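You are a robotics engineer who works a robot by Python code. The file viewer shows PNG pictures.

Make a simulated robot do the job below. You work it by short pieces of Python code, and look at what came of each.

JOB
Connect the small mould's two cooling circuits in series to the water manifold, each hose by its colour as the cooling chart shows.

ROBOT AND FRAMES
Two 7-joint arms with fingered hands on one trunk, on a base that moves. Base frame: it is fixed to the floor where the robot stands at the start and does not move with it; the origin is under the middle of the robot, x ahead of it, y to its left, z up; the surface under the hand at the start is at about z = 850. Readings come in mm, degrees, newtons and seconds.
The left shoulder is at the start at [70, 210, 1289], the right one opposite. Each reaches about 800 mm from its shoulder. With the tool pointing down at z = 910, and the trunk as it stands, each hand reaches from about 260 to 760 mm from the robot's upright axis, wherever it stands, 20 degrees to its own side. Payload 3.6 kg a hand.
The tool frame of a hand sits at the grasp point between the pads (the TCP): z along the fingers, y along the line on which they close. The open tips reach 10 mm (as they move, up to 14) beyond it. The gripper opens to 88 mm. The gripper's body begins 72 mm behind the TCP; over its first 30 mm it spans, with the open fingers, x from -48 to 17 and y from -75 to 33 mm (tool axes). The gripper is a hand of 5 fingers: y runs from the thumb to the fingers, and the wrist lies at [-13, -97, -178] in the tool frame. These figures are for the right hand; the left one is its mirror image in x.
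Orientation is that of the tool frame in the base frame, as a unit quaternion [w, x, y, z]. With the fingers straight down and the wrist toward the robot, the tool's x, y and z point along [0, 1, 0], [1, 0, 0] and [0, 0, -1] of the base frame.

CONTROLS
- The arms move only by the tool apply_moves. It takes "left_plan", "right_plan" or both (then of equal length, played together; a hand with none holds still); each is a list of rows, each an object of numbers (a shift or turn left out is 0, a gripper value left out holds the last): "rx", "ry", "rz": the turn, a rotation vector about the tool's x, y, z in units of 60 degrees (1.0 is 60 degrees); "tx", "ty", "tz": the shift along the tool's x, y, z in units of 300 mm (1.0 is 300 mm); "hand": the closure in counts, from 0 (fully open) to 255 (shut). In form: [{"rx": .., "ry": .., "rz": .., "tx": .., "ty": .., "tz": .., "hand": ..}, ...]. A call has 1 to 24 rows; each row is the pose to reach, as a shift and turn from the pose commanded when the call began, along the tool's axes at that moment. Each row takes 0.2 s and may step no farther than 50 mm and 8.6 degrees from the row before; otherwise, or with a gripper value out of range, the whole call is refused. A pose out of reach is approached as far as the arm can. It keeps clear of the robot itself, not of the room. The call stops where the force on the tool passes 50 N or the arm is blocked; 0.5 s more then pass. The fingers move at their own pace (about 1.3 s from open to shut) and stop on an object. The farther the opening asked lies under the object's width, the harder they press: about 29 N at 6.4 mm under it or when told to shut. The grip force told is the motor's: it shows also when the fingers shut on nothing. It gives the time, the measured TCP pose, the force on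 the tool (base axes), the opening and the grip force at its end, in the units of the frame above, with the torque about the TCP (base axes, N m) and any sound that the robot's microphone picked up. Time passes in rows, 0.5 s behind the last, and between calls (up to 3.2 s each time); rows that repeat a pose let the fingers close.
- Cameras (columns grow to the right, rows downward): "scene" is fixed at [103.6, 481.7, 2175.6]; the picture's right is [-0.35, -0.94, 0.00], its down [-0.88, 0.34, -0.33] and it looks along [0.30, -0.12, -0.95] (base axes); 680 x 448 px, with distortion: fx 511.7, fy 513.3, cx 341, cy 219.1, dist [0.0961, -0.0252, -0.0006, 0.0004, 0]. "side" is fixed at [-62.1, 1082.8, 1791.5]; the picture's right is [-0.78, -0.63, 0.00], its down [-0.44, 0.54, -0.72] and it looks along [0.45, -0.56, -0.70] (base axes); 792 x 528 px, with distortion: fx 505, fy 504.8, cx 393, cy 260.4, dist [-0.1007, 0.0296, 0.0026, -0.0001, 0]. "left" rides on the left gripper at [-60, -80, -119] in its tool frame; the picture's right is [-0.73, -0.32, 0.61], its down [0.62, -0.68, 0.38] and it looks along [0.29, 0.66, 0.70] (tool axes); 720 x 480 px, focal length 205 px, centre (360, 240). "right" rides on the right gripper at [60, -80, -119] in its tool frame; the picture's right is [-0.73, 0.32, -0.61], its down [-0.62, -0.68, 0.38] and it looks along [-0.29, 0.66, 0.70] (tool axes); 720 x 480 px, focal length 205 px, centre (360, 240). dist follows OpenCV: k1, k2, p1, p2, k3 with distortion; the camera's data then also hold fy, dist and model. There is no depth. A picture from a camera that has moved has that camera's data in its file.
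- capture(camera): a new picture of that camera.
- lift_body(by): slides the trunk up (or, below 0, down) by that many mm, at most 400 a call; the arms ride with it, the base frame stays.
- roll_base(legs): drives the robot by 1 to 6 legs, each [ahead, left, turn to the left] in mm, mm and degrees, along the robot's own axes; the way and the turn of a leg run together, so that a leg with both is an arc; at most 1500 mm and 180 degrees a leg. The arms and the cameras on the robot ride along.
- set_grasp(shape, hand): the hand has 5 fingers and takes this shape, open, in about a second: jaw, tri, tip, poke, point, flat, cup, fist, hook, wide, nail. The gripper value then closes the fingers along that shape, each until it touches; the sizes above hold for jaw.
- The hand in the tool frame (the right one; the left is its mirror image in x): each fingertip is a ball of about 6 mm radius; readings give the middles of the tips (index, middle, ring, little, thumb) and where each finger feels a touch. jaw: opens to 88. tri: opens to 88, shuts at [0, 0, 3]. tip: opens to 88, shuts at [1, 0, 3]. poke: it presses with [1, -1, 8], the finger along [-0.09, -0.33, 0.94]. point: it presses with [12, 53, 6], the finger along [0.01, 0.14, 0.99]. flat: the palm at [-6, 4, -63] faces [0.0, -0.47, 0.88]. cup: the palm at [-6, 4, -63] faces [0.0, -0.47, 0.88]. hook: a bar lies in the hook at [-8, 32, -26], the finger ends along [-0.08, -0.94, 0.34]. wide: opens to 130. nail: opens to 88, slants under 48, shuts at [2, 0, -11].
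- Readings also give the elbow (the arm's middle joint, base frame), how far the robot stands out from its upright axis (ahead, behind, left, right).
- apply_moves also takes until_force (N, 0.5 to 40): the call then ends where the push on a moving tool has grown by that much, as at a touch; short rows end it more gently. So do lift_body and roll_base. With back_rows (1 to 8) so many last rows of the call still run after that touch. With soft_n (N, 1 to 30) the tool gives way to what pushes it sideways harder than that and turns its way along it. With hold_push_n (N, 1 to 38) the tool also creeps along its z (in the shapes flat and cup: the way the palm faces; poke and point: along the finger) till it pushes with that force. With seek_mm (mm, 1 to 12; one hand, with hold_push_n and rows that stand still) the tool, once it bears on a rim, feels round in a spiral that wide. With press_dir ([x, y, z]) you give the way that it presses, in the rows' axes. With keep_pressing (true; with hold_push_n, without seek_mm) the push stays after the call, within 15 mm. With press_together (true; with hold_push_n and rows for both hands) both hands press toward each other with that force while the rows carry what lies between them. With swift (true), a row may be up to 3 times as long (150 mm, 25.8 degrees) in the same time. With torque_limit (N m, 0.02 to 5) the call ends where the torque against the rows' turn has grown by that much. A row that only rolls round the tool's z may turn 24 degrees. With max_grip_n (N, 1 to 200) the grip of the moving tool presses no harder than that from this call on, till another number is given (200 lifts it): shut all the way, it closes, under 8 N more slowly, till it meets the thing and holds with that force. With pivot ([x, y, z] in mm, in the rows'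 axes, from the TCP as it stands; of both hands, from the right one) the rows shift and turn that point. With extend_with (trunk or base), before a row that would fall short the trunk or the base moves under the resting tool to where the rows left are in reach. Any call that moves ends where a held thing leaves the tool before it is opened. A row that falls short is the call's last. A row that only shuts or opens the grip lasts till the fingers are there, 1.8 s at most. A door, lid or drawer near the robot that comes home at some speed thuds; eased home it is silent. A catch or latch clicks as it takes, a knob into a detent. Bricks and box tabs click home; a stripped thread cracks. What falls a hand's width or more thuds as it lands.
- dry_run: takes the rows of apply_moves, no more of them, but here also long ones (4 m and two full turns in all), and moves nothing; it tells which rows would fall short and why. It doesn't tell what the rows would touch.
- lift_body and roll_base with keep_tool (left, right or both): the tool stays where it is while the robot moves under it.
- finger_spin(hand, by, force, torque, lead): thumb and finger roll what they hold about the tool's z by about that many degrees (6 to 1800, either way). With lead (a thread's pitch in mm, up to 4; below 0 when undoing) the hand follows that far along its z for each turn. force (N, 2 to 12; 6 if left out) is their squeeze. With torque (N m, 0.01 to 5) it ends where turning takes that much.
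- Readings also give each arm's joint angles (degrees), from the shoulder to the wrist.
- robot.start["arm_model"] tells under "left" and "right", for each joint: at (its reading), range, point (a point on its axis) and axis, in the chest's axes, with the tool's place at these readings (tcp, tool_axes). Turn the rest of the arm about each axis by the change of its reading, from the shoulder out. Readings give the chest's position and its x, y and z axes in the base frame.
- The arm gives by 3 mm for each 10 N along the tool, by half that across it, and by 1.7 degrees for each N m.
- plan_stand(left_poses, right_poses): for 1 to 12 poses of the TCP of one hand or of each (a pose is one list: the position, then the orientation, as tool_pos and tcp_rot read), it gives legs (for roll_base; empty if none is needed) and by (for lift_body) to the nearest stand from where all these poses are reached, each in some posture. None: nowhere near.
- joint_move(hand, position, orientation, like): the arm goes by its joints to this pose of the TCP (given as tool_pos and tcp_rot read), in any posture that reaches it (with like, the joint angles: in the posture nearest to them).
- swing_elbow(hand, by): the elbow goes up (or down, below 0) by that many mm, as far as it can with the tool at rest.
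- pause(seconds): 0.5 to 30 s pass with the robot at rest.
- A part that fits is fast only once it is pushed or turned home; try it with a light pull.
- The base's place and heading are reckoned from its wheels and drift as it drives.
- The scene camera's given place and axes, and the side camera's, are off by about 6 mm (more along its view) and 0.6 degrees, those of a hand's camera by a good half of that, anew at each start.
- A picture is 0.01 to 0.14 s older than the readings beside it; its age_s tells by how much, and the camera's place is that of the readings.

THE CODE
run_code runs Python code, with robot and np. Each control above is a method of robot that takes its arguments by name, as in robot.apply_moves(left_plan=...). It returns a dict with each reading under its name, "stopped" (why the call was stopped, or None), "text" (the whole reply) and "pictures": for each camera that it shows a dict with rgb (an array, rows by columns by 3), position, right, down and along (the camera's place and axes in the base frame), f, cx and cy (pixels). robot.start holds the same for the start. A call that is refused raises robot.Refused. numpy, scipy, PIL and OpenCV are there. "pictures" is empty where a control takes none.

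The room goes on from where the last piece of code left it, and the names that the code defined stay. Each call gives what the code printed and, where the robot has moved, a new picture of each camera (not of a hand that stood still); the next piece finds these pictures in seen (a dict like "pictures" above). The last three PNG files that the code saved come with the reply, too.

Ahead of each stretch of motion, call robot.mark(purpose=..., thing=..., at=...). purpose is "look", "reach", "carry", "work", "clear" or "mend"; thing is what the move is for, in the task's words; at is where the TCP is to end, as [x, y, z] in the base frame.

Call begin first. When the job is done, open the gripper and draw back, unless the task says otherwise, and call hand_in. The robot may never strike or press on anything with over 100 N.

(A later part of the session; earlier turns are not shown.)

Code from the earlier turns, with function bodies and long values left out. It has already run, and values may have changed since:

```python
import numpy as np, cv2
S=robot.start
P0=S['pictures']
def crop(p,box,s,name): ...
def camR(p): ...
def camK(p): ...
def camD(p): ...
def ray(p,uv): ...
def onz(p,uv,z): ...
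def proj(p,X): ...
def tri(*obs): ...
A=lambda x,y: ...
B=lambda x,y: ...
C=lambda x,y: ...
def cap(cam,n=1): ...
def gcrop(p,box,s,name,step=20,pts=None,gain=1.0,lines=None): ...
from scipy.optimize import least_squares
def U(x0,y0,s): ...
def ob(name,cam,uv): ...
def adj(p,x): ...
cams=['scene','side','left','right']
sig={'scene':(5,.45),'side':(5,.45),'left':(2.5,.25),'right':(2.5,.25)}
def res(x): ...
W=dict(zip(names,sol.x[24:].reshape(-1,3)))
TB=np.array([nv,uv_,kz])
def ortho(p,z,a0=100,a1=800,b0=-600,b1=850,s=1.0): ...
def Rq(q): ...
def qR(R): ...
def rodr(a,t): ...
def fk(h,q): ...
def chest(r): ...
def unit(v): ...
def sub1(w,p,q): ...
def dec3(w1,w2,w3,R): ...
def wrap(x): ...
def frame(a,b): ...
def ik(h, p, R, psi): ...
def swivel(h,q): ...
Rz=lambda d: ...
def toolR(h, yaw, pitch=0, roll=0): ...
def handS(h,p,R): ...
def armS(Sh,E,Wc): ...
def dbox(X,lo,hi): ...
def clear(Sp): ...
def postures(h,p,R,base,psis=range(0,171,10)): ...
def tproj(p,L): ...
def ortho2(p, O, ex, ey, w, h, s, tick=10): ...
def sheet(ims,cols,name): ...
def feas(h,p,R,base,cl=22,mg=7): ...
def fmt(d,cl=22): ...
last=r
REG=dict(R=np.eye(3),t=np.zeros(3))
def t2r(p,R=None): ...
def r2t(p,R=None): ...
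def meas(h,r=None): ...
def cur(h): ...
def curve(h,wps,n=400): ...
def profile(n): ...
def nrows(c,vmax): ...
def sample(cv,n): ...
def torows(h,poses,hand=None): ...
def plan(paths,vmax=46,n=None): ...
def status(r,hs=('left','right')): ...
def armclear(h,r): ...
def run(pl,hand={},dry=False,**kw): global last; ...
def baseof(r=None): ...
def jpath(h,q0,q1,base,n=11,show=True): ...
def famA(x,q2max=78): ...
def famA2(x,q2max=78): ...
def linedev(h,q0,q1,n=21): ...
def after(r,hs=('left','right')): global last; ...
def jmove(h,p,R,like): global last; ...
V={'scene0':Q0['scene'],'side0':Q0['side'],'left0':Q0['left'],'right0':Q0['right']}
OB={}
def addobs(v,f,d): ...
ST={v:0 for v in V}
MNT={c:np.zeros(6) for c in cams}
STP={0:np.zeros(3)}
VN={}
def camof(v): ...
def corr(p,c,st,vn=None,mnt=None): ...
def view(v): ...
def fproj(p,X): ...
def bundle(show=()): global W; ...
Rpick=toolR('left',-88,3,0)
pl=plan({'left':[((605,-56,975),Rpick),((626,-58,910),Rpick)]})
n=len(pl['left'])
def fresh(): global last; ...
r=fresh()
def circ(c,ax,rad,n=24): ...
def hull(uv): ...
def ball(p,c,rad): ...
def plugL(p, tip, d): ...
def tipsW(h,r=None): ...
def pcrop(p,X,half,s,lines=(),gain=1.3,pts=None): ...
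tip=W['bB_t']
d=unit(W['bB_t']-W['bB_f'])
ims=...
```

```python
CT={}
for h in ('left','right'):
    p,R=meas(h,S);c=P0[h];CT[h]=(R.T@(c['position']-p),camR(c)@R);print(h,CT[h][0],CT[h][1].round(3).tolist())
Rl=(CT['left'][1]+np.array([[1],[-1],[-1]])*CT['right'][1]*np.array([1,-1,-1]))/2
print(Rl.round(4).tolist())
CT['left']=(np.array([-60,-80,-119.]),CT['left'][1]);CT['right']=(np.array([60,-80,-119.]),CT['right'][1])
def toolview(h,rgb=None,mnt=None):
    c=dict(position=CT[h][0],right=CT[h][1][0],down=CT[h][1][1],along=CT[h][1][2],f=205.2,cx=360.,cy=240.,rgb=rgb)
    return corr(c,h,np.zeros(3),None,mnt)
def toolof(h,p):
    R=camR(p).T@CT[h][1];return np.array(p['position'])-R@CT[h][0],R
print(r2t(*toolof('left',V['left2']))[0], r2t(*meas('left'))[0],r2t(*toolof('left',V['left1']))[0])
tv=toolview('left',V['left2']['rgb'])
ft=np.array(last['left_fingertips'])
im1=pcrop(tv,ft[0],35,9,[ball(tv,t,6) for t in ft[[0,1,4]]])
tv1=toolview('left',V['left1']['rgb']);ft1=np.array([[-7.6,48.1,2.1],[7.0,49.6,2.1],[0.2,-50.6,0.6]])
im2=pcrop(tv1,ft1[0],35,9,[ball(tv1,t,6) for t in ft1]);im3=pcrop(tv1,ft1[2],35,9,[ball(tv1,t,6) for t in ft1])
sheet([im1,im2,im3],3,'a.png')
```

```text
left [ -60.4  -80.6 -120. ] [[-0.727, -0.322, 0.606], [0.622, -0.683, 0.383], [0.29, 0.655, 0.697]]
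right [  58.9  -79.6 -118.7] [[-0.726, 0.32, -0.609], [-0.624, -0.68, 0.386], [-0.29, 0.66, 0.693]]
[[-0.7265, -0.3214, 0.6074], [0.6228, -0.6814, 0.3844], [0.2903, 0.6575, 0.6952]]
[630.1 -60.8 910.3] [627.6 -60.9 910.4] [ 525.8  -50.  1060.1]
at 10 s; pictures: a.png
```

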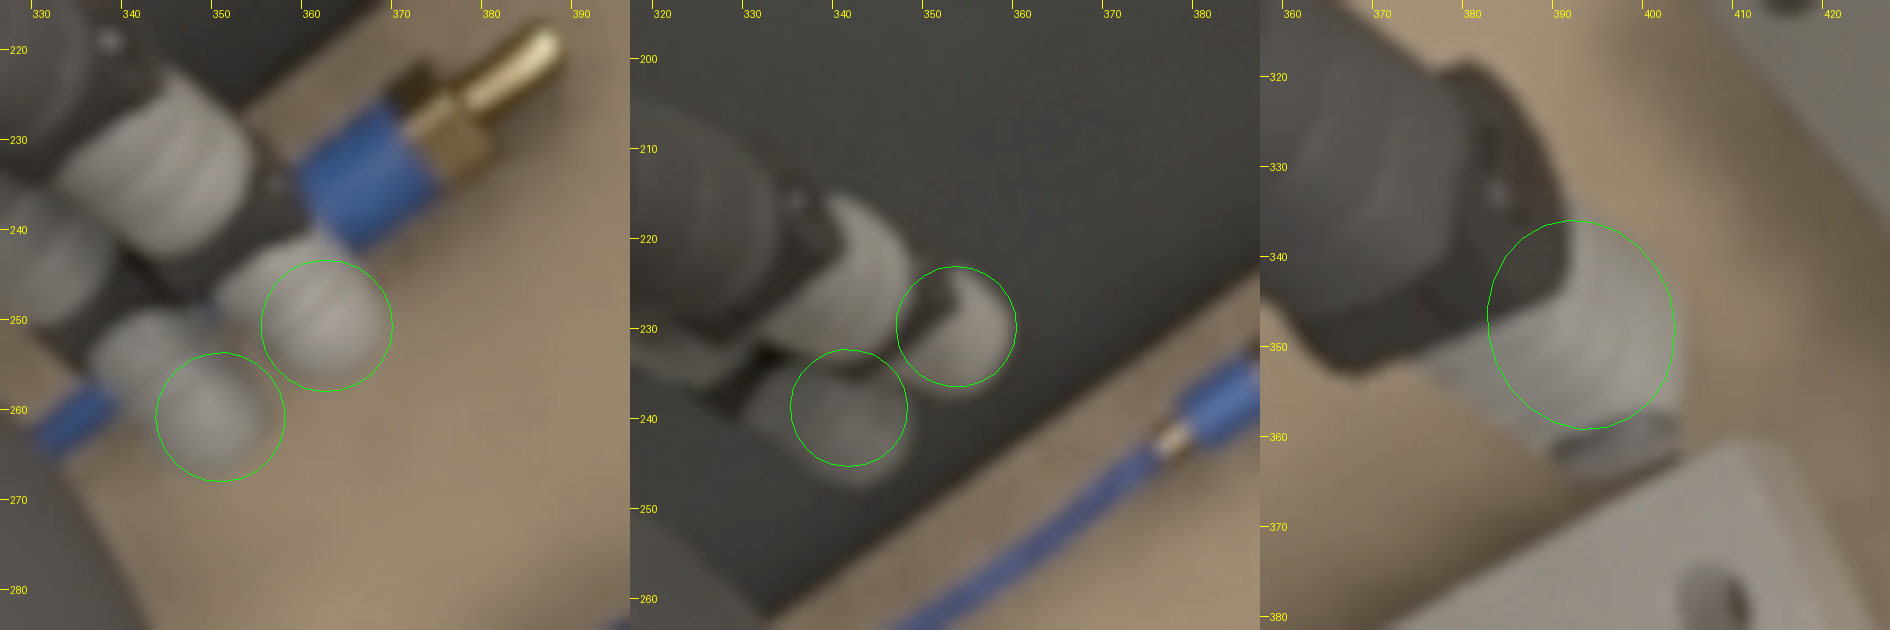

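```python
u,s_,vt=np.linalg.svd(Rl);Rl=u@vt
CT['left']=(CT['left'][0],Rl);CT['right']=(CT['right'][0],np.array([[1],[-1],[-1]])*Rl*np.array([1,-1,-1]))
print(CT['right'][1].round(3).tolist())
r=robot.pause(seconds=0.5);last=r;status(r,['left']);print(cur('left')[0])
p=cap('left',1);print(r2t(*toolof('left',p))[0],r2t(*toolof('left',V['left2']))[0],r2t(*toolof('left',seen['left']))[0] if 'left' in seen else None)
print(r['text'])
```

```text
[[-0.727, 0.321, -0.607], [-0.623, -0.681, 0.384], [-0.29, 0.658, 0.695]]
t 10.2 stopped None trunk [5.4, -0.8, 1401.3] base [-1.4, -0.3, 0.1]
left T [627.7 -61.  910.3] F [0.2 0.  0.4] w 36.5 g 0.0 q [71.7, 16.7, -126.1, 60.7, -140.4, 43.0, -69.0] sw 61 clr {'sign': 111, 'mould': 376, 'man': 221, 'wall': 78}
   left_mean force : [0.33, -0.25, -0.03]
   right_mean force : [0.32, -0.19, 0.37]
[626. -58. 910.]
[629.9 -61.  910.1] [629.8 -60.8 910.1] [629.8 -60.8 910.1]
time: 10.2
left_tool_pos: [611.8, 153.1, 910.3]
left_tcp_rot: [0.019, 0.562, 0.827, -0.015]
left_contact_force: [0.2, 0.1, 0.4]
left_mean force: [0.33, -0.25, -0.03]
left_wrist_torque: [-0.01, -0.03, -0.01]
left_width: 36.5
left_grip_force: 0.0
left_shape: tri
left_fingertips: [[-6.9, 23.9, 2.9], [7.1, 23.8, 2.7], [20.9, -6.4, -46.4], [30.0, -6.4, -51.6], [-0.1, -24.4, 2.4]]
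left_joint angles: [71.7, 16.7, -126.1, 60.7, -140.4, 43.0, -69.0]
left_elbow: [351.7, 276.8, 1289.7]
right_tool_pos: [501.8, -107.5, 1332.3]
right_tcp_rot: [-0.001, 0.707, 0.707, -0.001]
right_contact_force: [-0.5, -0.6, 0.4]
right_mean force: [0.32, -0.19, 0.37]
right_wrist_torque: [0.03, -0.04, -0.01]
right_width: 87.6
right_grip_force: 0.0
right_shape: jaw
right_fingertips: [[4.9, 48.5, 2.6], [-9.2, 49.1, 2.8], [-23.4, 49.5, -0.3], [-36.3, 47.8, -15.4], [-0.2, -50.7, 0.8]]
right_joint angles: [123.6, 40.1, -107.6, 117.5, 78.1, -73.8, 79.5]
right_elbow: [286.2, -381.8, 1531.3]
trunk travel left (down, up): [-935.0, 5.0]
robot x, y, heading: [-1.4, -0.3, 0.1]
stands out: [662.0, 267.0, 354.0, 456.0]
chest position: [5.4, -0.8, 1401.3]
chest axes: [[1.0, 0.0, -0.0033], [0.0, 1.0, 0.0003], [0.0033, -0.0003, 1.0]]
at 10 s; pictures: scene, side
```

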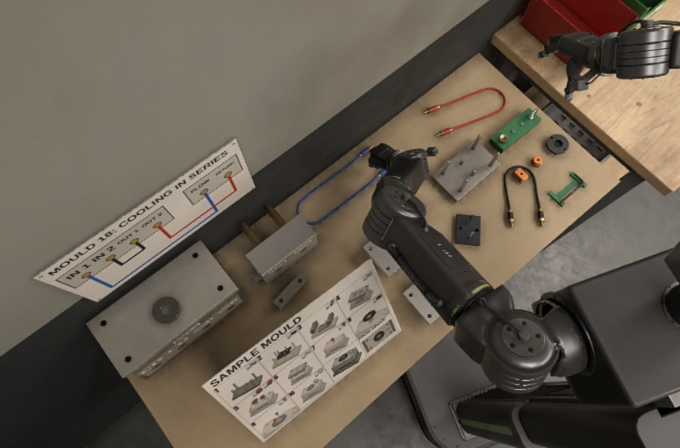

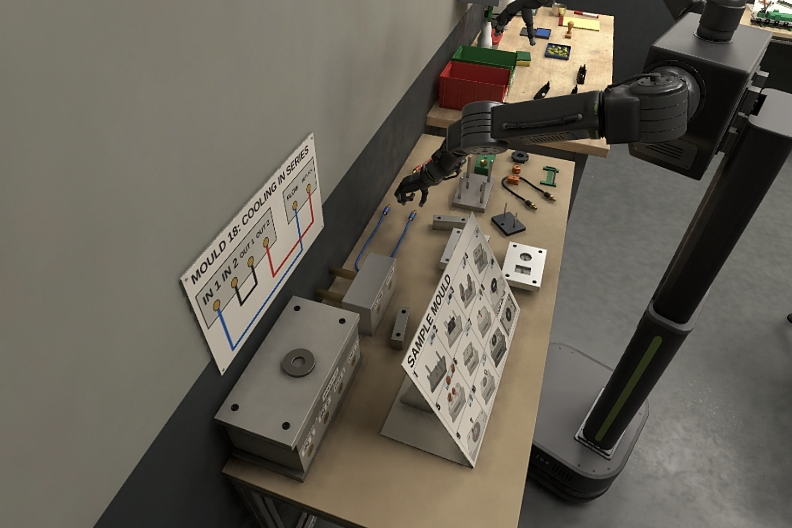

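```python
import inspect
OB['rB_t']['left2']=(645.5,156.5);OB['b21']['left2']=(412.3,419.3)
FT={'left':[],'right':[]}   # fingertip marks: tool point, pixel
FT['left']+=[([-6.9,23.8,2.9],(362.2,250.6)),([7.1,23.8,3.0],(350.2,261.0)),([-7.6,48.1,2.1],(353.8,230.8))]
VS=(0.9,0.12)
def bundle(show=()):
    global W
    nm=[k for k in OB if len(OB[k])>1];vs=sorted({v for k in nm for v in OB[k]});hv=[v for v in vs if camof(v) in('left','right')];sts=sorted({ST[v] for v in hv}-{0})
    for s_ in sts: STP.setdefault(s_,np.zeros(3))
    X0=np.array([W[k] if k in W else tri(*[(view(v),uv) for v,uv in OB[k].items()])[0] for k in nm])
    x0=np.r_[np.concatenate([MNT[c] for c in cams]),np.concatenate([VN.get(v,np.zeros(6)) for v in hv]),np.concatenate([STP[s_] for s_ in sts]+[np.zeros(0)]),X0.ravel()]
    o1=24;o2=o1+6*len(hv);o3=o2+3*len(sts)
    idx={v:[j for j,k in enumerate(nm) if v in OB[k]] for v in vs};uvs={v:np.array([OB[nm[j]][v] for j in idx[v]]) for v in vs}
    sg={v:np.array([[0.7 if nm[j][-2:] in('_t','_f','_s') or nm[j][:3] in('man','mto','sig','cha','tab') else 0.35] for j in idx[v]]) for v in vs}
    def f(x):
        X=x[o3:].reshape(-1,3);r=[]
        for v in vs:
            c=camof(v);i=cams.index(c);vn=x[o1+6*hv.index(v):][:6] if v in hv else None
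            st=x[o2+3*sts.index(ST[v]):][:3] if (v in hv and ST[v]) else np.zeros(3)
            r.append(((fproj(corr(V[v],c,st,vn,x[6*i:6*i+6]),X[idx[v]])-uvs[v])/sg[v]).ravel())
        for h in FT:
            if FT[h]:
                i=cams.index(h);r.append(((fproj(toolview(h,None,x[6*i:6*i+6]),np.array([a for a,b in FT[h]]))-np.array([b for a,b in FT[h]]))/0.7).ravel())
        r=np.concatenate(r);r=np.sign(r)*np.sqrt(2*4*(np.sqrt(1+r*r/4)-1))
        pr=[]
        for i,c in enumerate(cams): pr+=[x[6*i:6*i+3]/sig[c][0],np.degrees(x[6*i+3:6*i+6])/sig[c][1]]
        vn=x[o1:o2].reshape(-1,6);pr+=[(vn[:,:3]/VS[0]).ravel(),(np.degrees(vn[:,3:])/VS[1]).ravel(),(x[o2:o3].reshape(-1,3)/[40,40,3]).ravel()]
        return np.concatenate([r]+pr)
    s=least_squares(f,x0,x_scale='jac',max_nfev=15);x=s.x
    for i,c in enumerate(cams): MNT[c]=x[6*i:6*i+6]
    for i,v in enumerate(hv): VN[v]=x[o1+6*i:][:6]
    for i,s_ in enumerate(sts): STP[s_]=x[o2+3*i:][:3]
    W.update(dict(zip(nm,x[o3:].reshape(-1,3))))
    print('cost',round(s.cost,1),{c:(MNT[c][:3].round(1).tolist(),np.degrees(MNT[c][3:]).round(2).tolist()) for c in cams},{k:v.round(2).tolist() for k,v in STP.items()})
    for k in nm:
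        es={v:np.linalg.norm(fproj(view(v),W[k][None])[0]-OB[k][v]) for v in OB[k]};vm=max(es,key=es.get)
        if es[vm]>1.3 or any(k.startswith(s_) for s_ in show): print(k,TB@W[k],len(es),vm,round(es[vm],1))
bundle(('bA','bB','m1','m2','tab'))
def truetool(v):
    h=camof(v);p,R=toolof(h,corr(V[v],h,STP[ST[v]],VN.get(v),np.zeros(6)));return TB@p,TB@R
print(truetool('left2')[0],{v:VN[v][:3].round(1).tolist() for v in VN})
from scipy.ndimage import map_coordinates, gaussian_filter
from scipy.optimize import minimize
def edgepts(p,tip,d):
    # outline samples of the plug in picture p: points and outward normals
    pts=[];nr=[];w=[]
    def side(s0,s1,rad,n,wt):
        for s in np.linspace(s0,s1,n):
            c=tip-d*s;e=unit(np.cross(d,c-p['position']))
            for sg in (1,-1): pts.append(c+sg*rad*e);nr.append(sg*e);w.append(wt)
    side(24,40,7.5,8,1);side(4,12,3.9,5,1)
    c=tip-d*3.9;vdir=unit(c-p['position']);e=unit(np.cross(d,vdir));g=unit(d-vdir*(d@vdir))
    for t in np.radians([-50,-25,0,25,50]): n_=g*np.cos(t)+e*np.sin(t);pts.append(c+3.9*n_);nr.append(n_);w.append(1)
    c=tip-d*22;f_=np.cross(e,d);f_*=-np.sign(f_@vdir)
    for t in np.radians([-50,-25,0,25,50]): pts.append(c+7.5*(f_*np.cos(t)+e*np.sin(t)));nr.append(d);w.append(1.5)
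    pts=np.array(pts);a=fproj(p,pts);b=fproj(p,pts+np.array(nr)*0.5);n_=b-a
    return a,n_/np.linalg.norm(n_,axis=1,keepdims=True),np.array(w)
def escore(p,img,tip,d,mask=None):
    a,n_,w=edgepts(p,tip,d);q=np.r_[a+n_*0.8,a-n_*0.8]
    c=np.array([map_coordinates(img[...,k],[q[:,1],q[:,0]],order=1) for k in range(3)]).T
    g=np.linalg.norm(c[:len(a)]-c[len(a):],axis=1);return (w*np.minimum(g,60)).sum()/w.sum()
def prep(p,s=0.5): return gaussian_filter(p['rgb'].astype(float),(s,s,0))
def dirv(yaw,pitch): return np.array([np.cos(np.radians(yaw))*np.cos(np.radians(pitch)),np.sin(np.radians(yaw))*np.cos(np.radians(pitch)),np.sin(np.radians(pitch))])
def fitplug(ps,c0,yaw,pitch,sg=(3,3,3,6,6)):
    # sleeve centre (32 from the tip) in table axes
    imgs=[prep(p) for p in ps];x0=np.r_[c0,yaw,pitch];sg=np.array(sg,float)
    def f(u):
        x=x0+u*sg;d=TB.T@dirv(x[3],x[4]);return -sum(escore(p,i,TB.T@x[:3]+32*d,d) for p,i in zip(ps,imgs))+0.3*(u@u)
    best=min((minimize(f,np.random.RandomState(k).randn(5)*0.3*(k>0),method='Powell',options=dict(xtol=0.02,ftol=1e-3)) for k in range(4)),key=lambda s:s.fun)
    x=x0+best.x*sg;print('plug',x,round(-best.fun,1));return x
def showplug(ps,x,name='a.png',extra=None):
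    d=TB.T@dirv(x[3],x[4]);tip=TB.T@x[:3]+32*d;ims=[]
    for p in ps:
        half=int(np.clip(45*p['f']/((tip-p['position'])@p['along']),12,60));ims.append(pcrop(p,tip-d*25,half,max(3,int(240/half)),plugL(p,tip,d)))
    sheet(ims,3,name)
ps=[view(v) for v in('left2','left1','right0','right1','side0')]
xb=fitplug(ps,(626,-58,861),-88,-6);showplug(ps,xb)
```

```text
cost 46.8 {'scene': ([7.2, -0.8, -0.9], [0.1, -0.05, 0.51]), 'side': ([-2.3, 3.1, 0.9], [-0.14, -0.22, -0.1]), 'left': ([0.6, 1.1, 0.7], [-0.25, 0.16, 0.15]), 'right': ([-0.9, -0.1, -1.5], [-0.04, 0.19, -0.09])} {0: [0.0, 0.0, 0.0]}
m1 [585.8 337.6 900.5] 4 scene0 0.7
m2 [585.9 257.9 899.8] 4 left0 0.3
tab_br [ 742.8 -542.9  848.7] 6 scene0 0.6
bA_t [710.4 -91.4 856.2] 6 left0 0.6
bA_f [708.2 -44.4 859.8] 4 left1 0.3
bB_t [629.5 -90.9 856. ] 6 left1 0.7
bB_f [627.5 -44.2 861.1] 4 left1 0.3
bA_s [706.9 -59.5 863. ] 6 scene0 0.8
bB_s [627.3 -59.1 862.2] 6 left1 0.4
[629.  -60.8 910.2] {'left0': [0.6, 0.7, 0.1], 'left1': [0.4, -0.6, -0.4], 'right0': [-0.6, 0.1, 0.0], 'right1': [0.5, 0.0, 0.0], 'left2': [-0.8, -0.1, 0.2]}
plug [628.3 -58.4 860.3 -85.4  -3.9] 219.4
at 10 s; pictures: a.png
```

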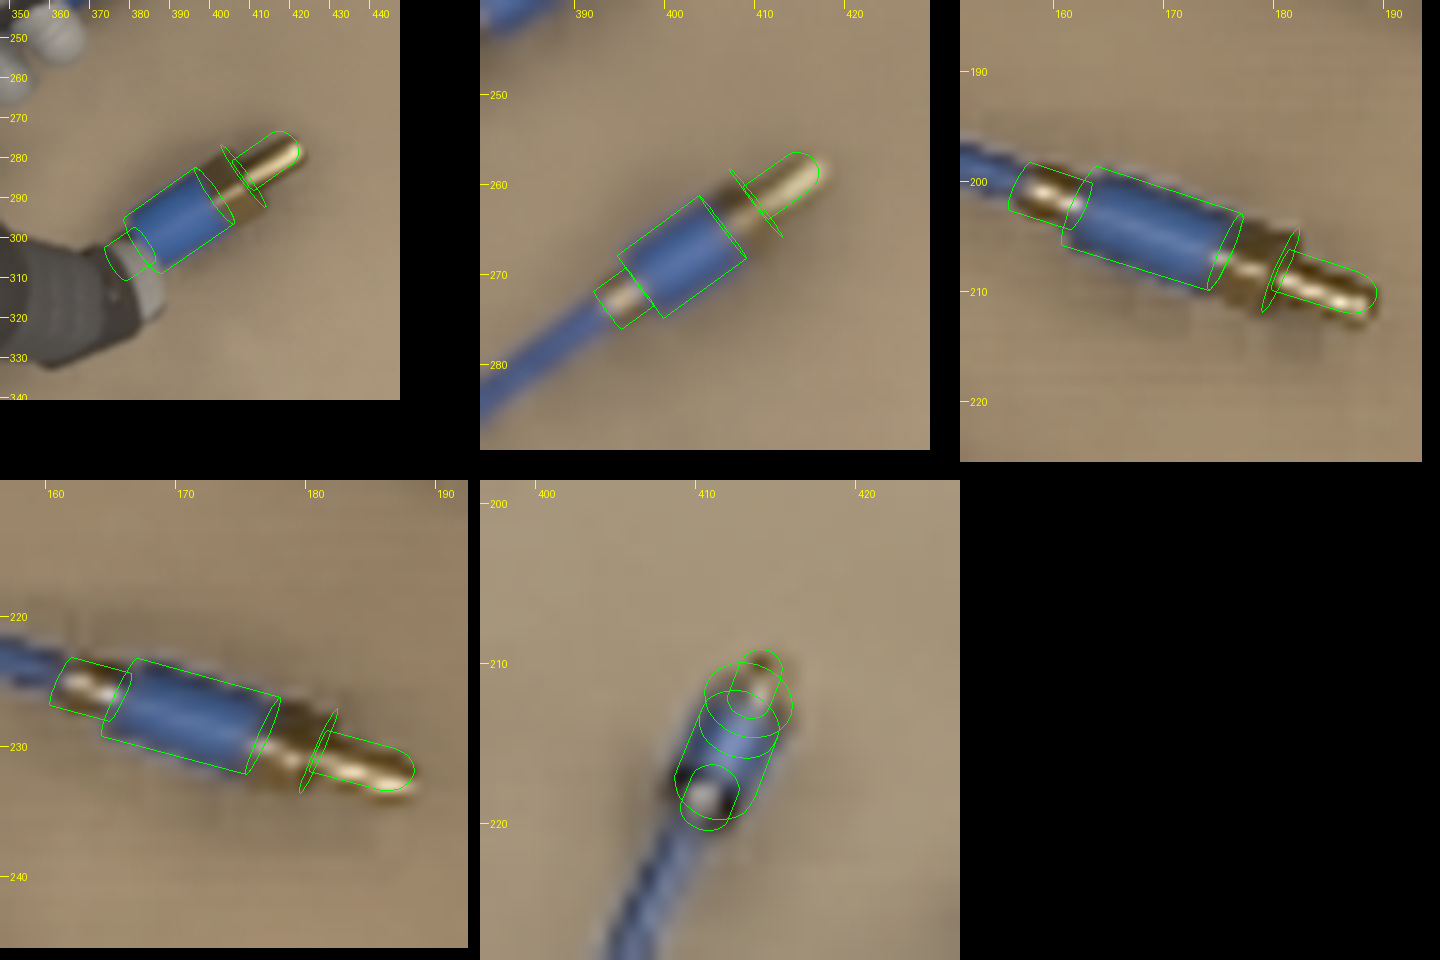

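```python
def relgoal(h,v,p,R=None):
    # the command that takes the true tool from where picture v shows it to p,R
    pt,Rt=truetool(v);pc,Rc=cur(h)
    return pc+(np.array(p,float)-pt),(Rc if R is None else R@Rt.T@Rc)
g=relgoal('left','left2',(627.8,-58.8,863.6),toolR('left',-87.5,3,0));print(g[0])
pl=plan({'left':[g]},vmax=22);n=len(pl['left'])
pl['left']+=[g]*2
robot.mark(purpose='reach',thing='blue hose plug',at=[float(v) for v in t2r(g[0])])
r=run(pl,hand={'left':[150]*(n-1)+[160,255,255]})
print(r['text'])
V['left3']=cap('left',4);ST['left3']=0
tv=toolview('left',V['left3']['rgb']);ft=np.array(r['left_fingertips'])
pcrop(tv,np.array([-10,0,3.]),60,7,[ball(tv,t,6) for t in ft[[0,1,4]]]+plugL(tv,np.array([-32*np.cos(.16),0,3+32*np.sin(.16)]),np.array([-np.cos(.16),0,np.sin(.16)]))).save('a.png')
```

```text
[624.8 -56.  863.4]
left rows 6 off [-0.3 -1.4  2.4] 0.28
t 13.0 stopped None trunk [3.9, -1.1, 1401.7] base [-1.4, -0.3, 0.1]
left T [624.5 -57.4 865.8] F [-0.4  0.1  6.1] w 8.2 g 19.9 q [64.3, 12.2, -126.1, 48.5, -142.3, 37.8, -68.2] sw 60 clr {'sign': 83, 'mould': 375, 'man': 216, 'wall': 81}
   left_mean force : [-0.17, -0.06, 2.8]
   left_touch : [[-6.4, 5.6, 4.1], [7.0, 6.7, 5.7], None, None, [0.2, -7.3, 2.3]]
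   right_mean force : [0.16, 0.16, 0.13]
   left joints allow a turn about the tool's z of : [70.0, -30.0]
time: 13.0
left_tool_pos: [607.6, 155.4, 865.8]
left_tcp_rot: [0.024, 0.558, 0.829, -0.012]
left_contact_force: [-0.4, 0.0, 6.1]
left_mean force: [-0.17, -0.06, 2.8]
left_wrist_torque: [0.03, -0.03, -0.01]
left_width: 8.2
left_grip_force: 19.9
left_shape: tri
left_fingertips: [[-7.6, 9.0, 3.0], [7.3, 9.1, 2.4], [21.0, -5.9, -51.3], [30.9, -6.5, -56.2], [-0.1, -9.8, 1.7]]
left_touch: [[-6.4, 5.6, 4.1], [7.0, 6.7, 5.7], -, -, [0.2, -7.3, 2.3]]
left_joint angles: [64.3, 12.2, -126.1, 48.5, -142.3, 37.8, -68.2]
left_elbow: [336.4, 252.3, 1251.8]
right_tool_pos: [500.9, -106.5, 1332.2]
right_tcp_rot: [-0.001, 0.707, 0.707, -0.001]
right_contact_force: [0.0, -0.7, -0.1]
right_mean force: [0.16, 0.16, 0.13]
right_wrist_torque: [-0.01, -0.01, 0.02]
right_width: 87.6
right_grip_force: 0.0
right_shape: jaw
right_fingertips: [[4.9, 48.5, 2.6], [-9.2, 49.1, 2.8], [-23.4, 49.5, -0.3], [-36.3, 47.8, -15.4], [-0.2, -50.7, 0.8]]
right_joint angles: [123.6, 40.1, -107.7, 117.4, 78.1, -73.7, 79.4]
right_elbow: [287.0, -385.2, 1533.8]
left joints allow a turn about the tool's z of: [70.0, -30.0]
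trunk travel left (down, up): [-935.0, 5.0]
robot x, y, heading: [-1.4, -0.3, 0.1]
stands out: [647.0, 267.0, 329.0, 456.0]
chest position: [3.9, -1.1, 1401.7]
chest axes: [[1.0, 0.0, -0.0023], [0.0, 1.0, 0.0005], [0.0023, -0.0005, 1.0]]
at 13 s; pictures: scene, left, side, a.png
```

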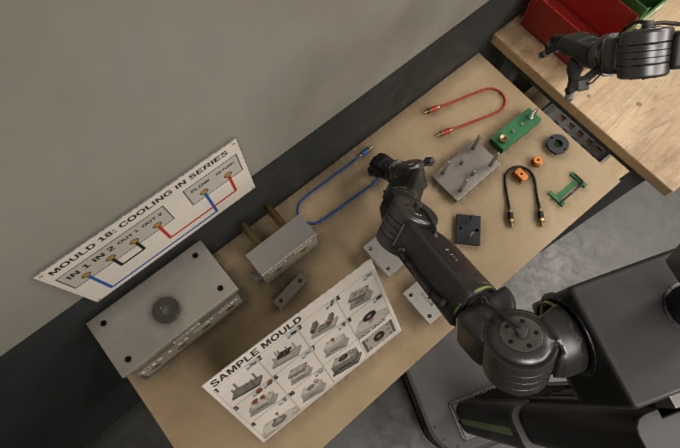

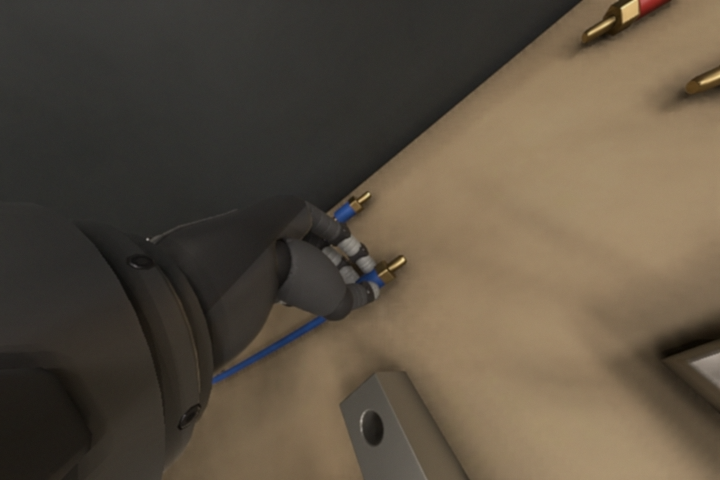

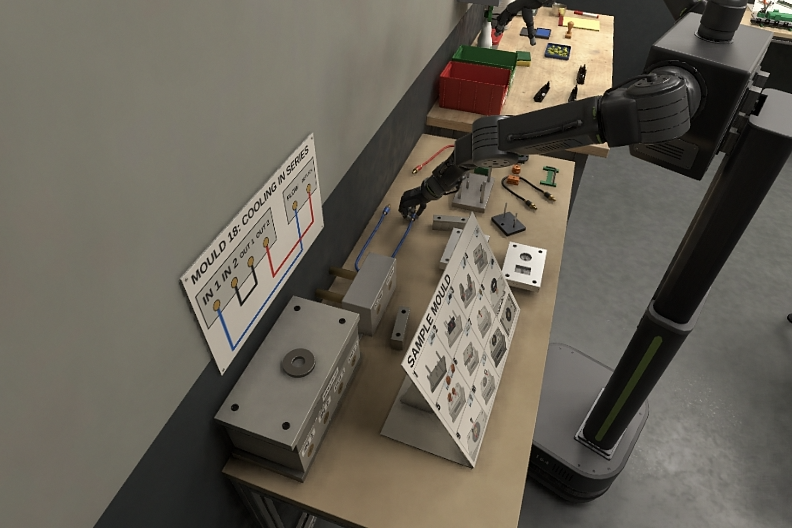

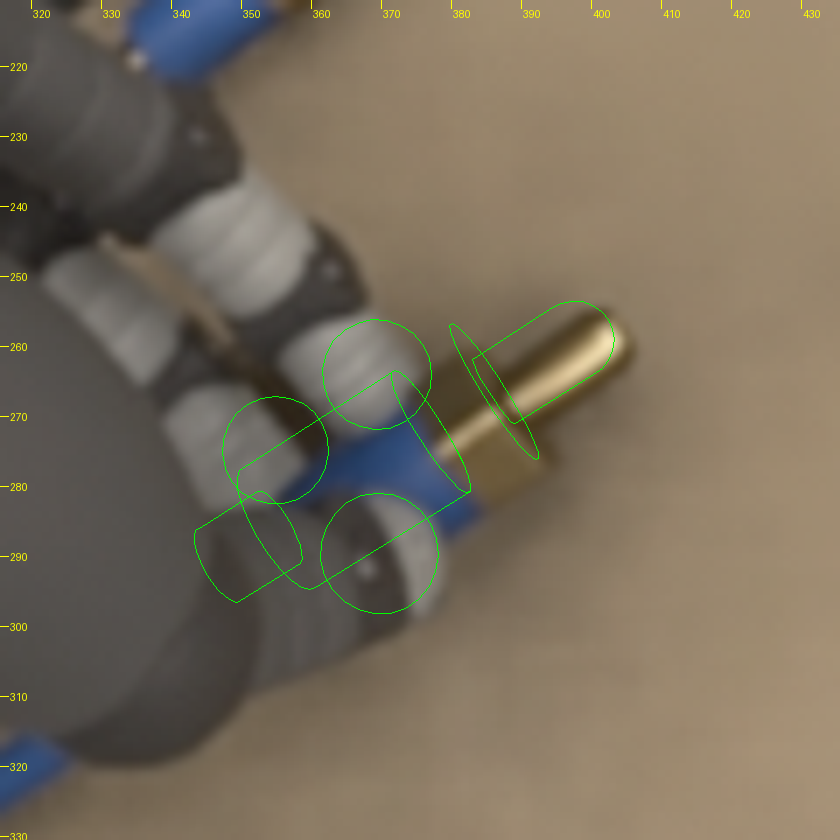

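```python
robot.mark(purpose='mend',thing='blue hose plug',at=[607.6,155.4,860.])
p,R=cur('left')
r=run({'left':[(p,R)]},hand={'left':175})
r=run({'left':[(p+[0,0,-2.5],R),(p+[0,0,-4],R),(p+[0,0,-5.5],R),(p+[0,0,-7],R)]},until_force=2.0)
print(r['left_fingertips'],r['left_mean force'] if 'left_mean force' in r else '')
V['left3']=cap('left',4)
tv=toolview('left',V['left3']['rgb']);ft=np.array(r['left_fingertips'])
pcrop(tv,np.array([-10,0,3.]),60,7,[ball(tv,t,6) for t in ft[[0,1,4]]]+plugL(tv,np.array([-32*np.cos(.16),0,1+32*np.sin(.16)]),np.array([-np.cos(.16),0,np.sin(.16)]))).save('a.png')
```

```text
left rows 1 off [1.  0.1 2.6] 0.18
t 16.1 stopped None trunk [4.6, 0.3, 1401.3] base [-1.4, -0.3, 0.1]
left T [625.8 -55.9 866. ] F [-0.2  0.2  0.7] w 26.8 g 0.0 q [64.6, 12.5, -126.0, 49.2, -142.3, 38.0, -68.1] sw 60 clr {'sign': 82, 'mould': 371, 'man': 215, 'wall': 80}
   left_mean force : [-0.07, -0.1, 0.63]
   right_mean force : [0.1, 0.02, -0.03]
   left joints allow a turn about the tool's z of : [70.0, -30.0]
left rows 4 off [0.5 0.5 4.6] 0.28
t 17.6 stopped stopped in row 4 (left hand): the force on the tool changed by as much as was asked; the commanded pose now lies on the row's line, as far along as the tool got trunk [4.9, 0.7, 1401.6] base [-1.4, -0.3, 0.1]
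left T [625.3 -55.5 861. ] F [-0.2  0.3  0.3] w 26.9 g 0.1 q [62.2, 12.6, -122.2, 47.1, -144.2, 38.0, -70.4] sw 64 clr {'sign': 75, 'mould': 368, 'man': 215, 'wall': 81}
   left_touch : [None, [10.5, 17.4, 9.8], None, None, None]
   left joints allow a turn about the tool's z of : [60.0, -30.0]
   stopped in row 4 (left hand) : the force on the tool changed by as much as was asked; the commanded pose now lies on the row's line, as far along as the tool got
[[-6.7, 19.6, 3.2], [7.1, 19.4, 2.8], [21.1, -6.7, -47.3], [29.2, -6.6, -52.3], [0.6, -19.9, 2.7]]
at 18 s; pictures: scene, left, side, a.png
```

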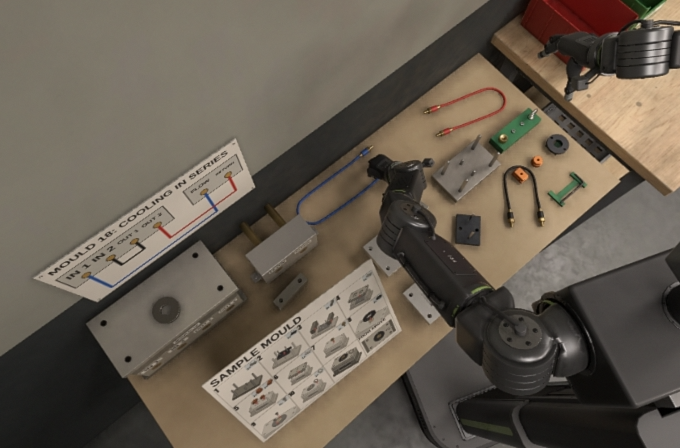

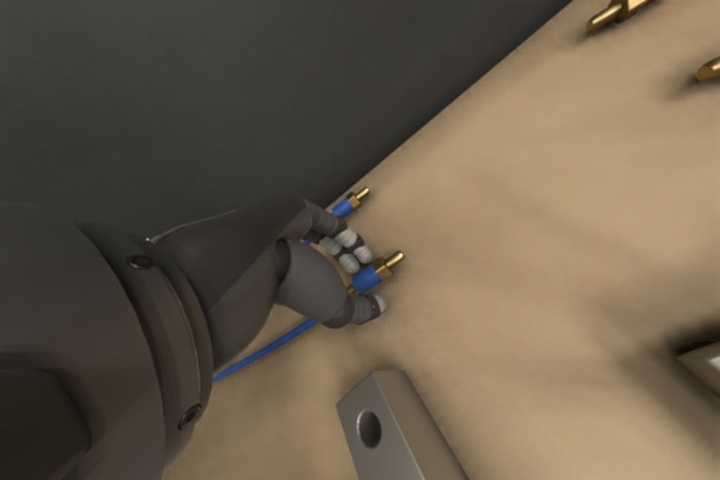

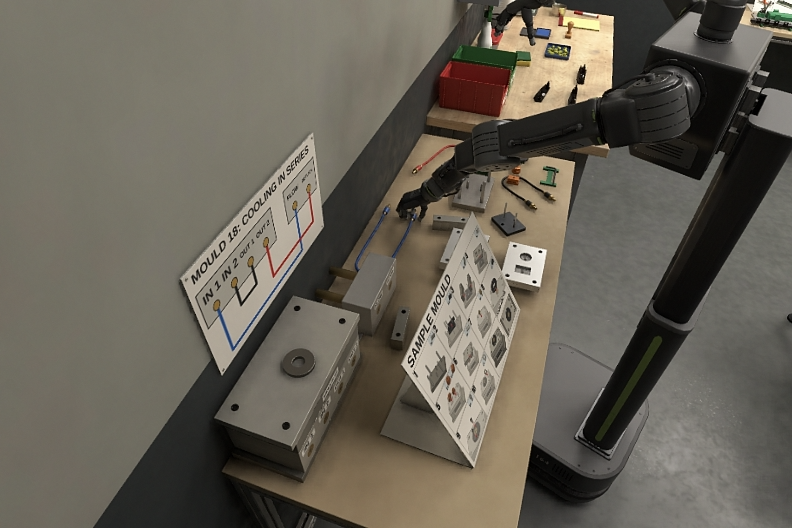

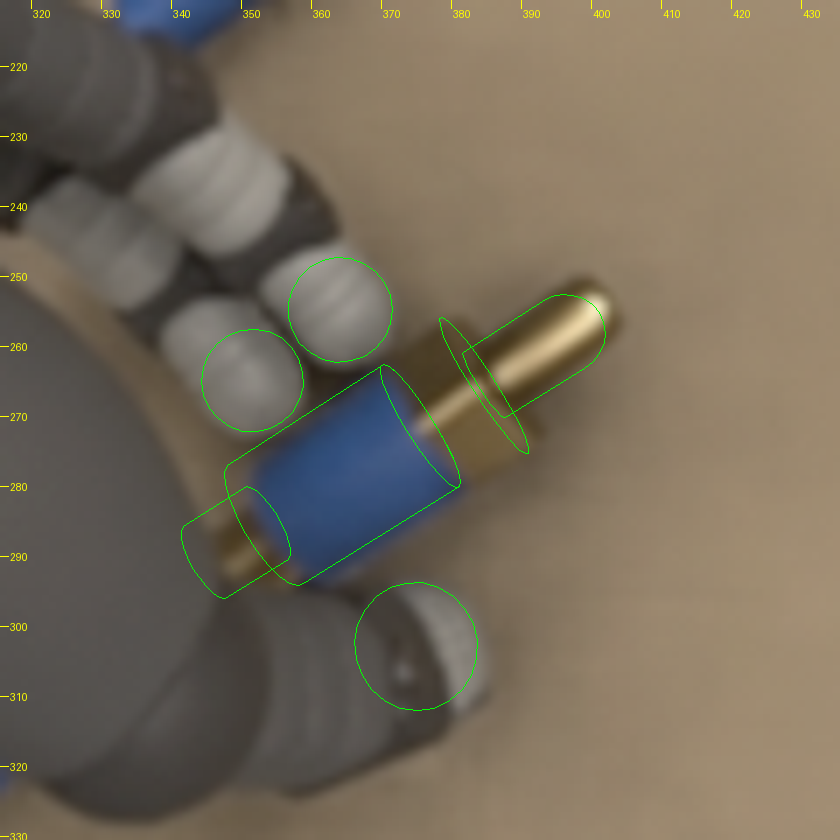

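```python
p,R=cur('left')
robot.mark(purpose='reach',thing='blue hose plug',at=[float(v) for v in t2r(p)])
r=run({'left':[(p,R)]*2},hand={'left':255})
print(r['left_fingertips'])
V['left3']=cap('left',4)
tv=toolview('left',V['left3']['rgb']);ft=np.array(r['left_fingertips'])
pcrop(tv,np.array([-10,0,3.]),60,7,[ball(tv,t,6) for t in ft[[0,1,4]]]+plugL(tv,np.array([-33.5*np.cos(.12),0,1+32*np.sin(.12)]),np.array([-np.cos(.12),0,np.sin(.12)]))).save('a.png')
```

```text
left rows 2 off [-2.4 -1.  -1.3] 0.16
t 18.6 stopped None trunk [5.0, 0.7, 1401.6] base [-1.4, -0.3, 0.1]
left T [623.  -56.4 859.7] F [-0.3 -0.2  0.2] w 13.5 g 29.2 q [62.2, 12.6, -122.2, 47.3, -144.4, 38.1, -70.2] sw 64 clr {'sign': 74, 'mould': 368, 'man': 215, 'wall': 83}
   left_mean force : [0.21, 0.23, 0.87]
   left_touch : [[-6.7, 6.9, 2.4], [8.3, 9.2, 1.3], None, None, [-0.3, -9.5, 0.5]]
   right_mean force : [-0.29, 0.24, -0.14]
   left joints allow a turn about the tool's z of : [60.0, -30.0]
[[-6.9, 11.5, 3.1], [7.5, 12.4, 3.0], [21.4, -5.6, -48.1], [29.6, -7.1, -52.5], [-0.2, -11.6, 1.5]]
at 19 s; pictures: scene, left, side, a.png
```

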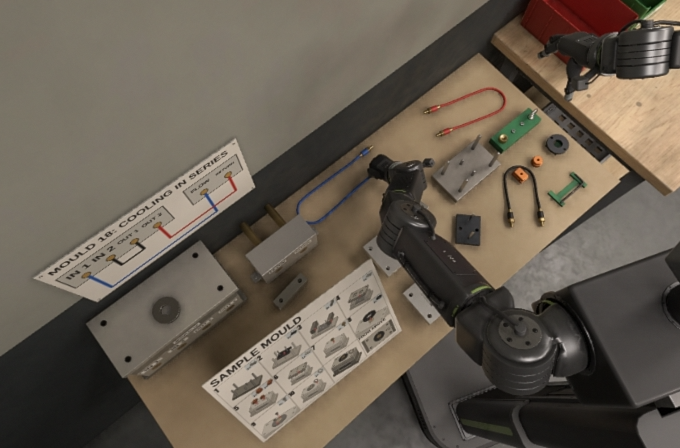

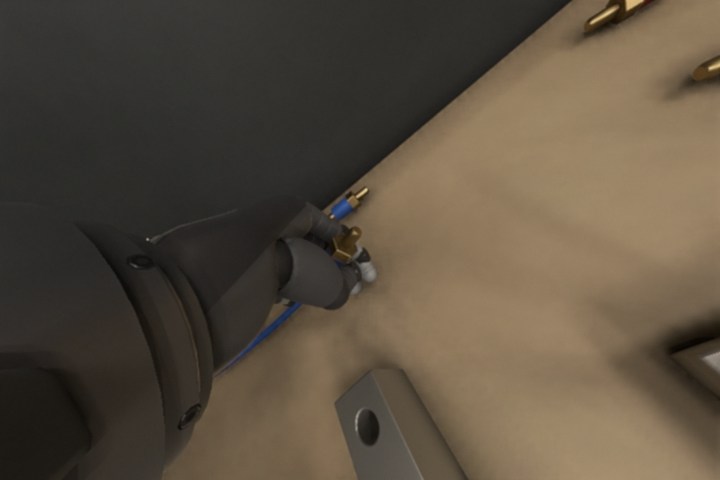

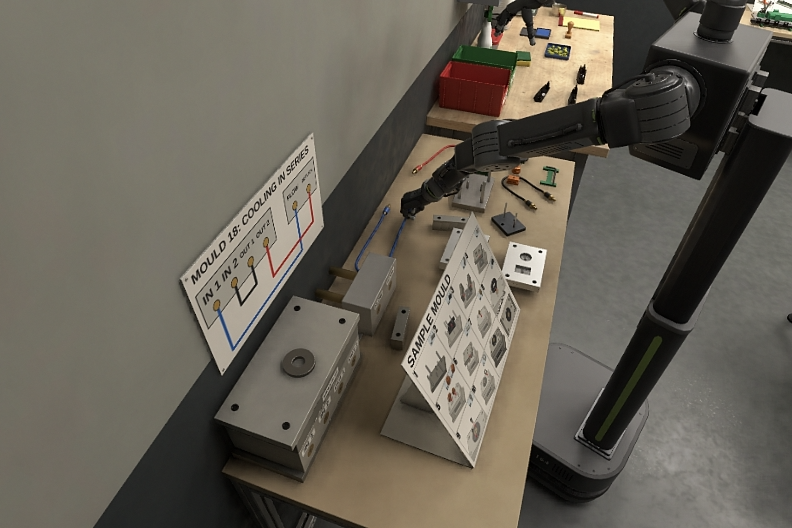

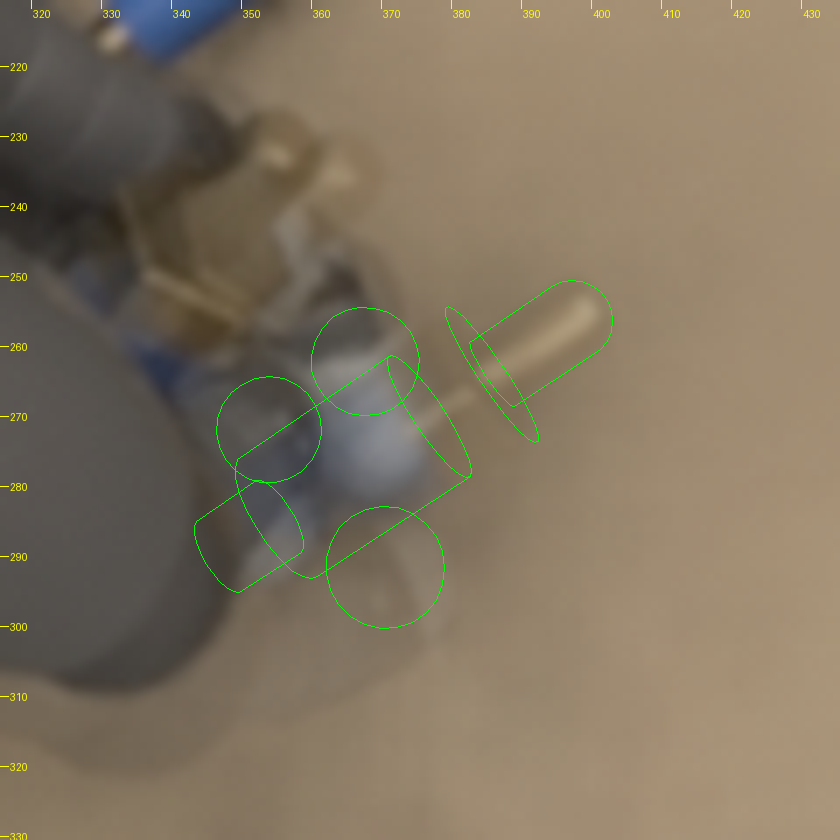

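```python
r=robot.pause(seconds=0.5);last=r;status(r,['left']);print(r['left_fingertips'])
pl_=cap('left',3);pr=cap('right',3);psd=cap('side',3);psc=cap('scene',3)
tv=toolview('left',pl_['rgb']);ft=np.array(r['left_fingertips'])
X=TB.T@np.array([625,-57,880])
Z=np.zeros(3)
sheet([pcrop(tv,np.array([-10,0,-10.]),70,5,[ball(tv,t,6) for t in ft[[0,1,4]]],gain=1.8),pcrop(corr(pr,'right',Z),X,50,7,gain=1.8),pcrop(corr(psd,'side',Z),X,35,10,gain=1.8),pcrop(corr(psc,'scene',Z),X,35,10,gain=1.8)],2,'a.png')
```

```text
t 19.5 stopped None trunk [5.0, 0.7, 1401.7] base [-1.4, -0.3, 0.1]
left T [623.  -56.4 859.8] F [-0.7  0.4 -0.2] w 0.9 g 26.3 q [62.2, 12.6, -122.2, 47.3, -144.4, 38.2, -70.2] sw 64 clr {'sign': 74, 'mould': 369, 'man': 215, 'wall': 83}
   left_mean force : [-0.19, 0.25, -0.14]
   left_touch : [[-7.8, 12.4, -37.6], None, None, None, [-1.1, 0.7, -27.3]]
   right_mean force : [-0.35, 0.13, 0.28]
[[-6.5, -0.2, 0.6], [8.4, -4.5, -4.1], [19.4, -4.7, -54.3], [29.1, -6.9, -57.9], [-2.0, 11.5, -5.9]]
at 20 s; pictures: scene, left, side, a.png
```

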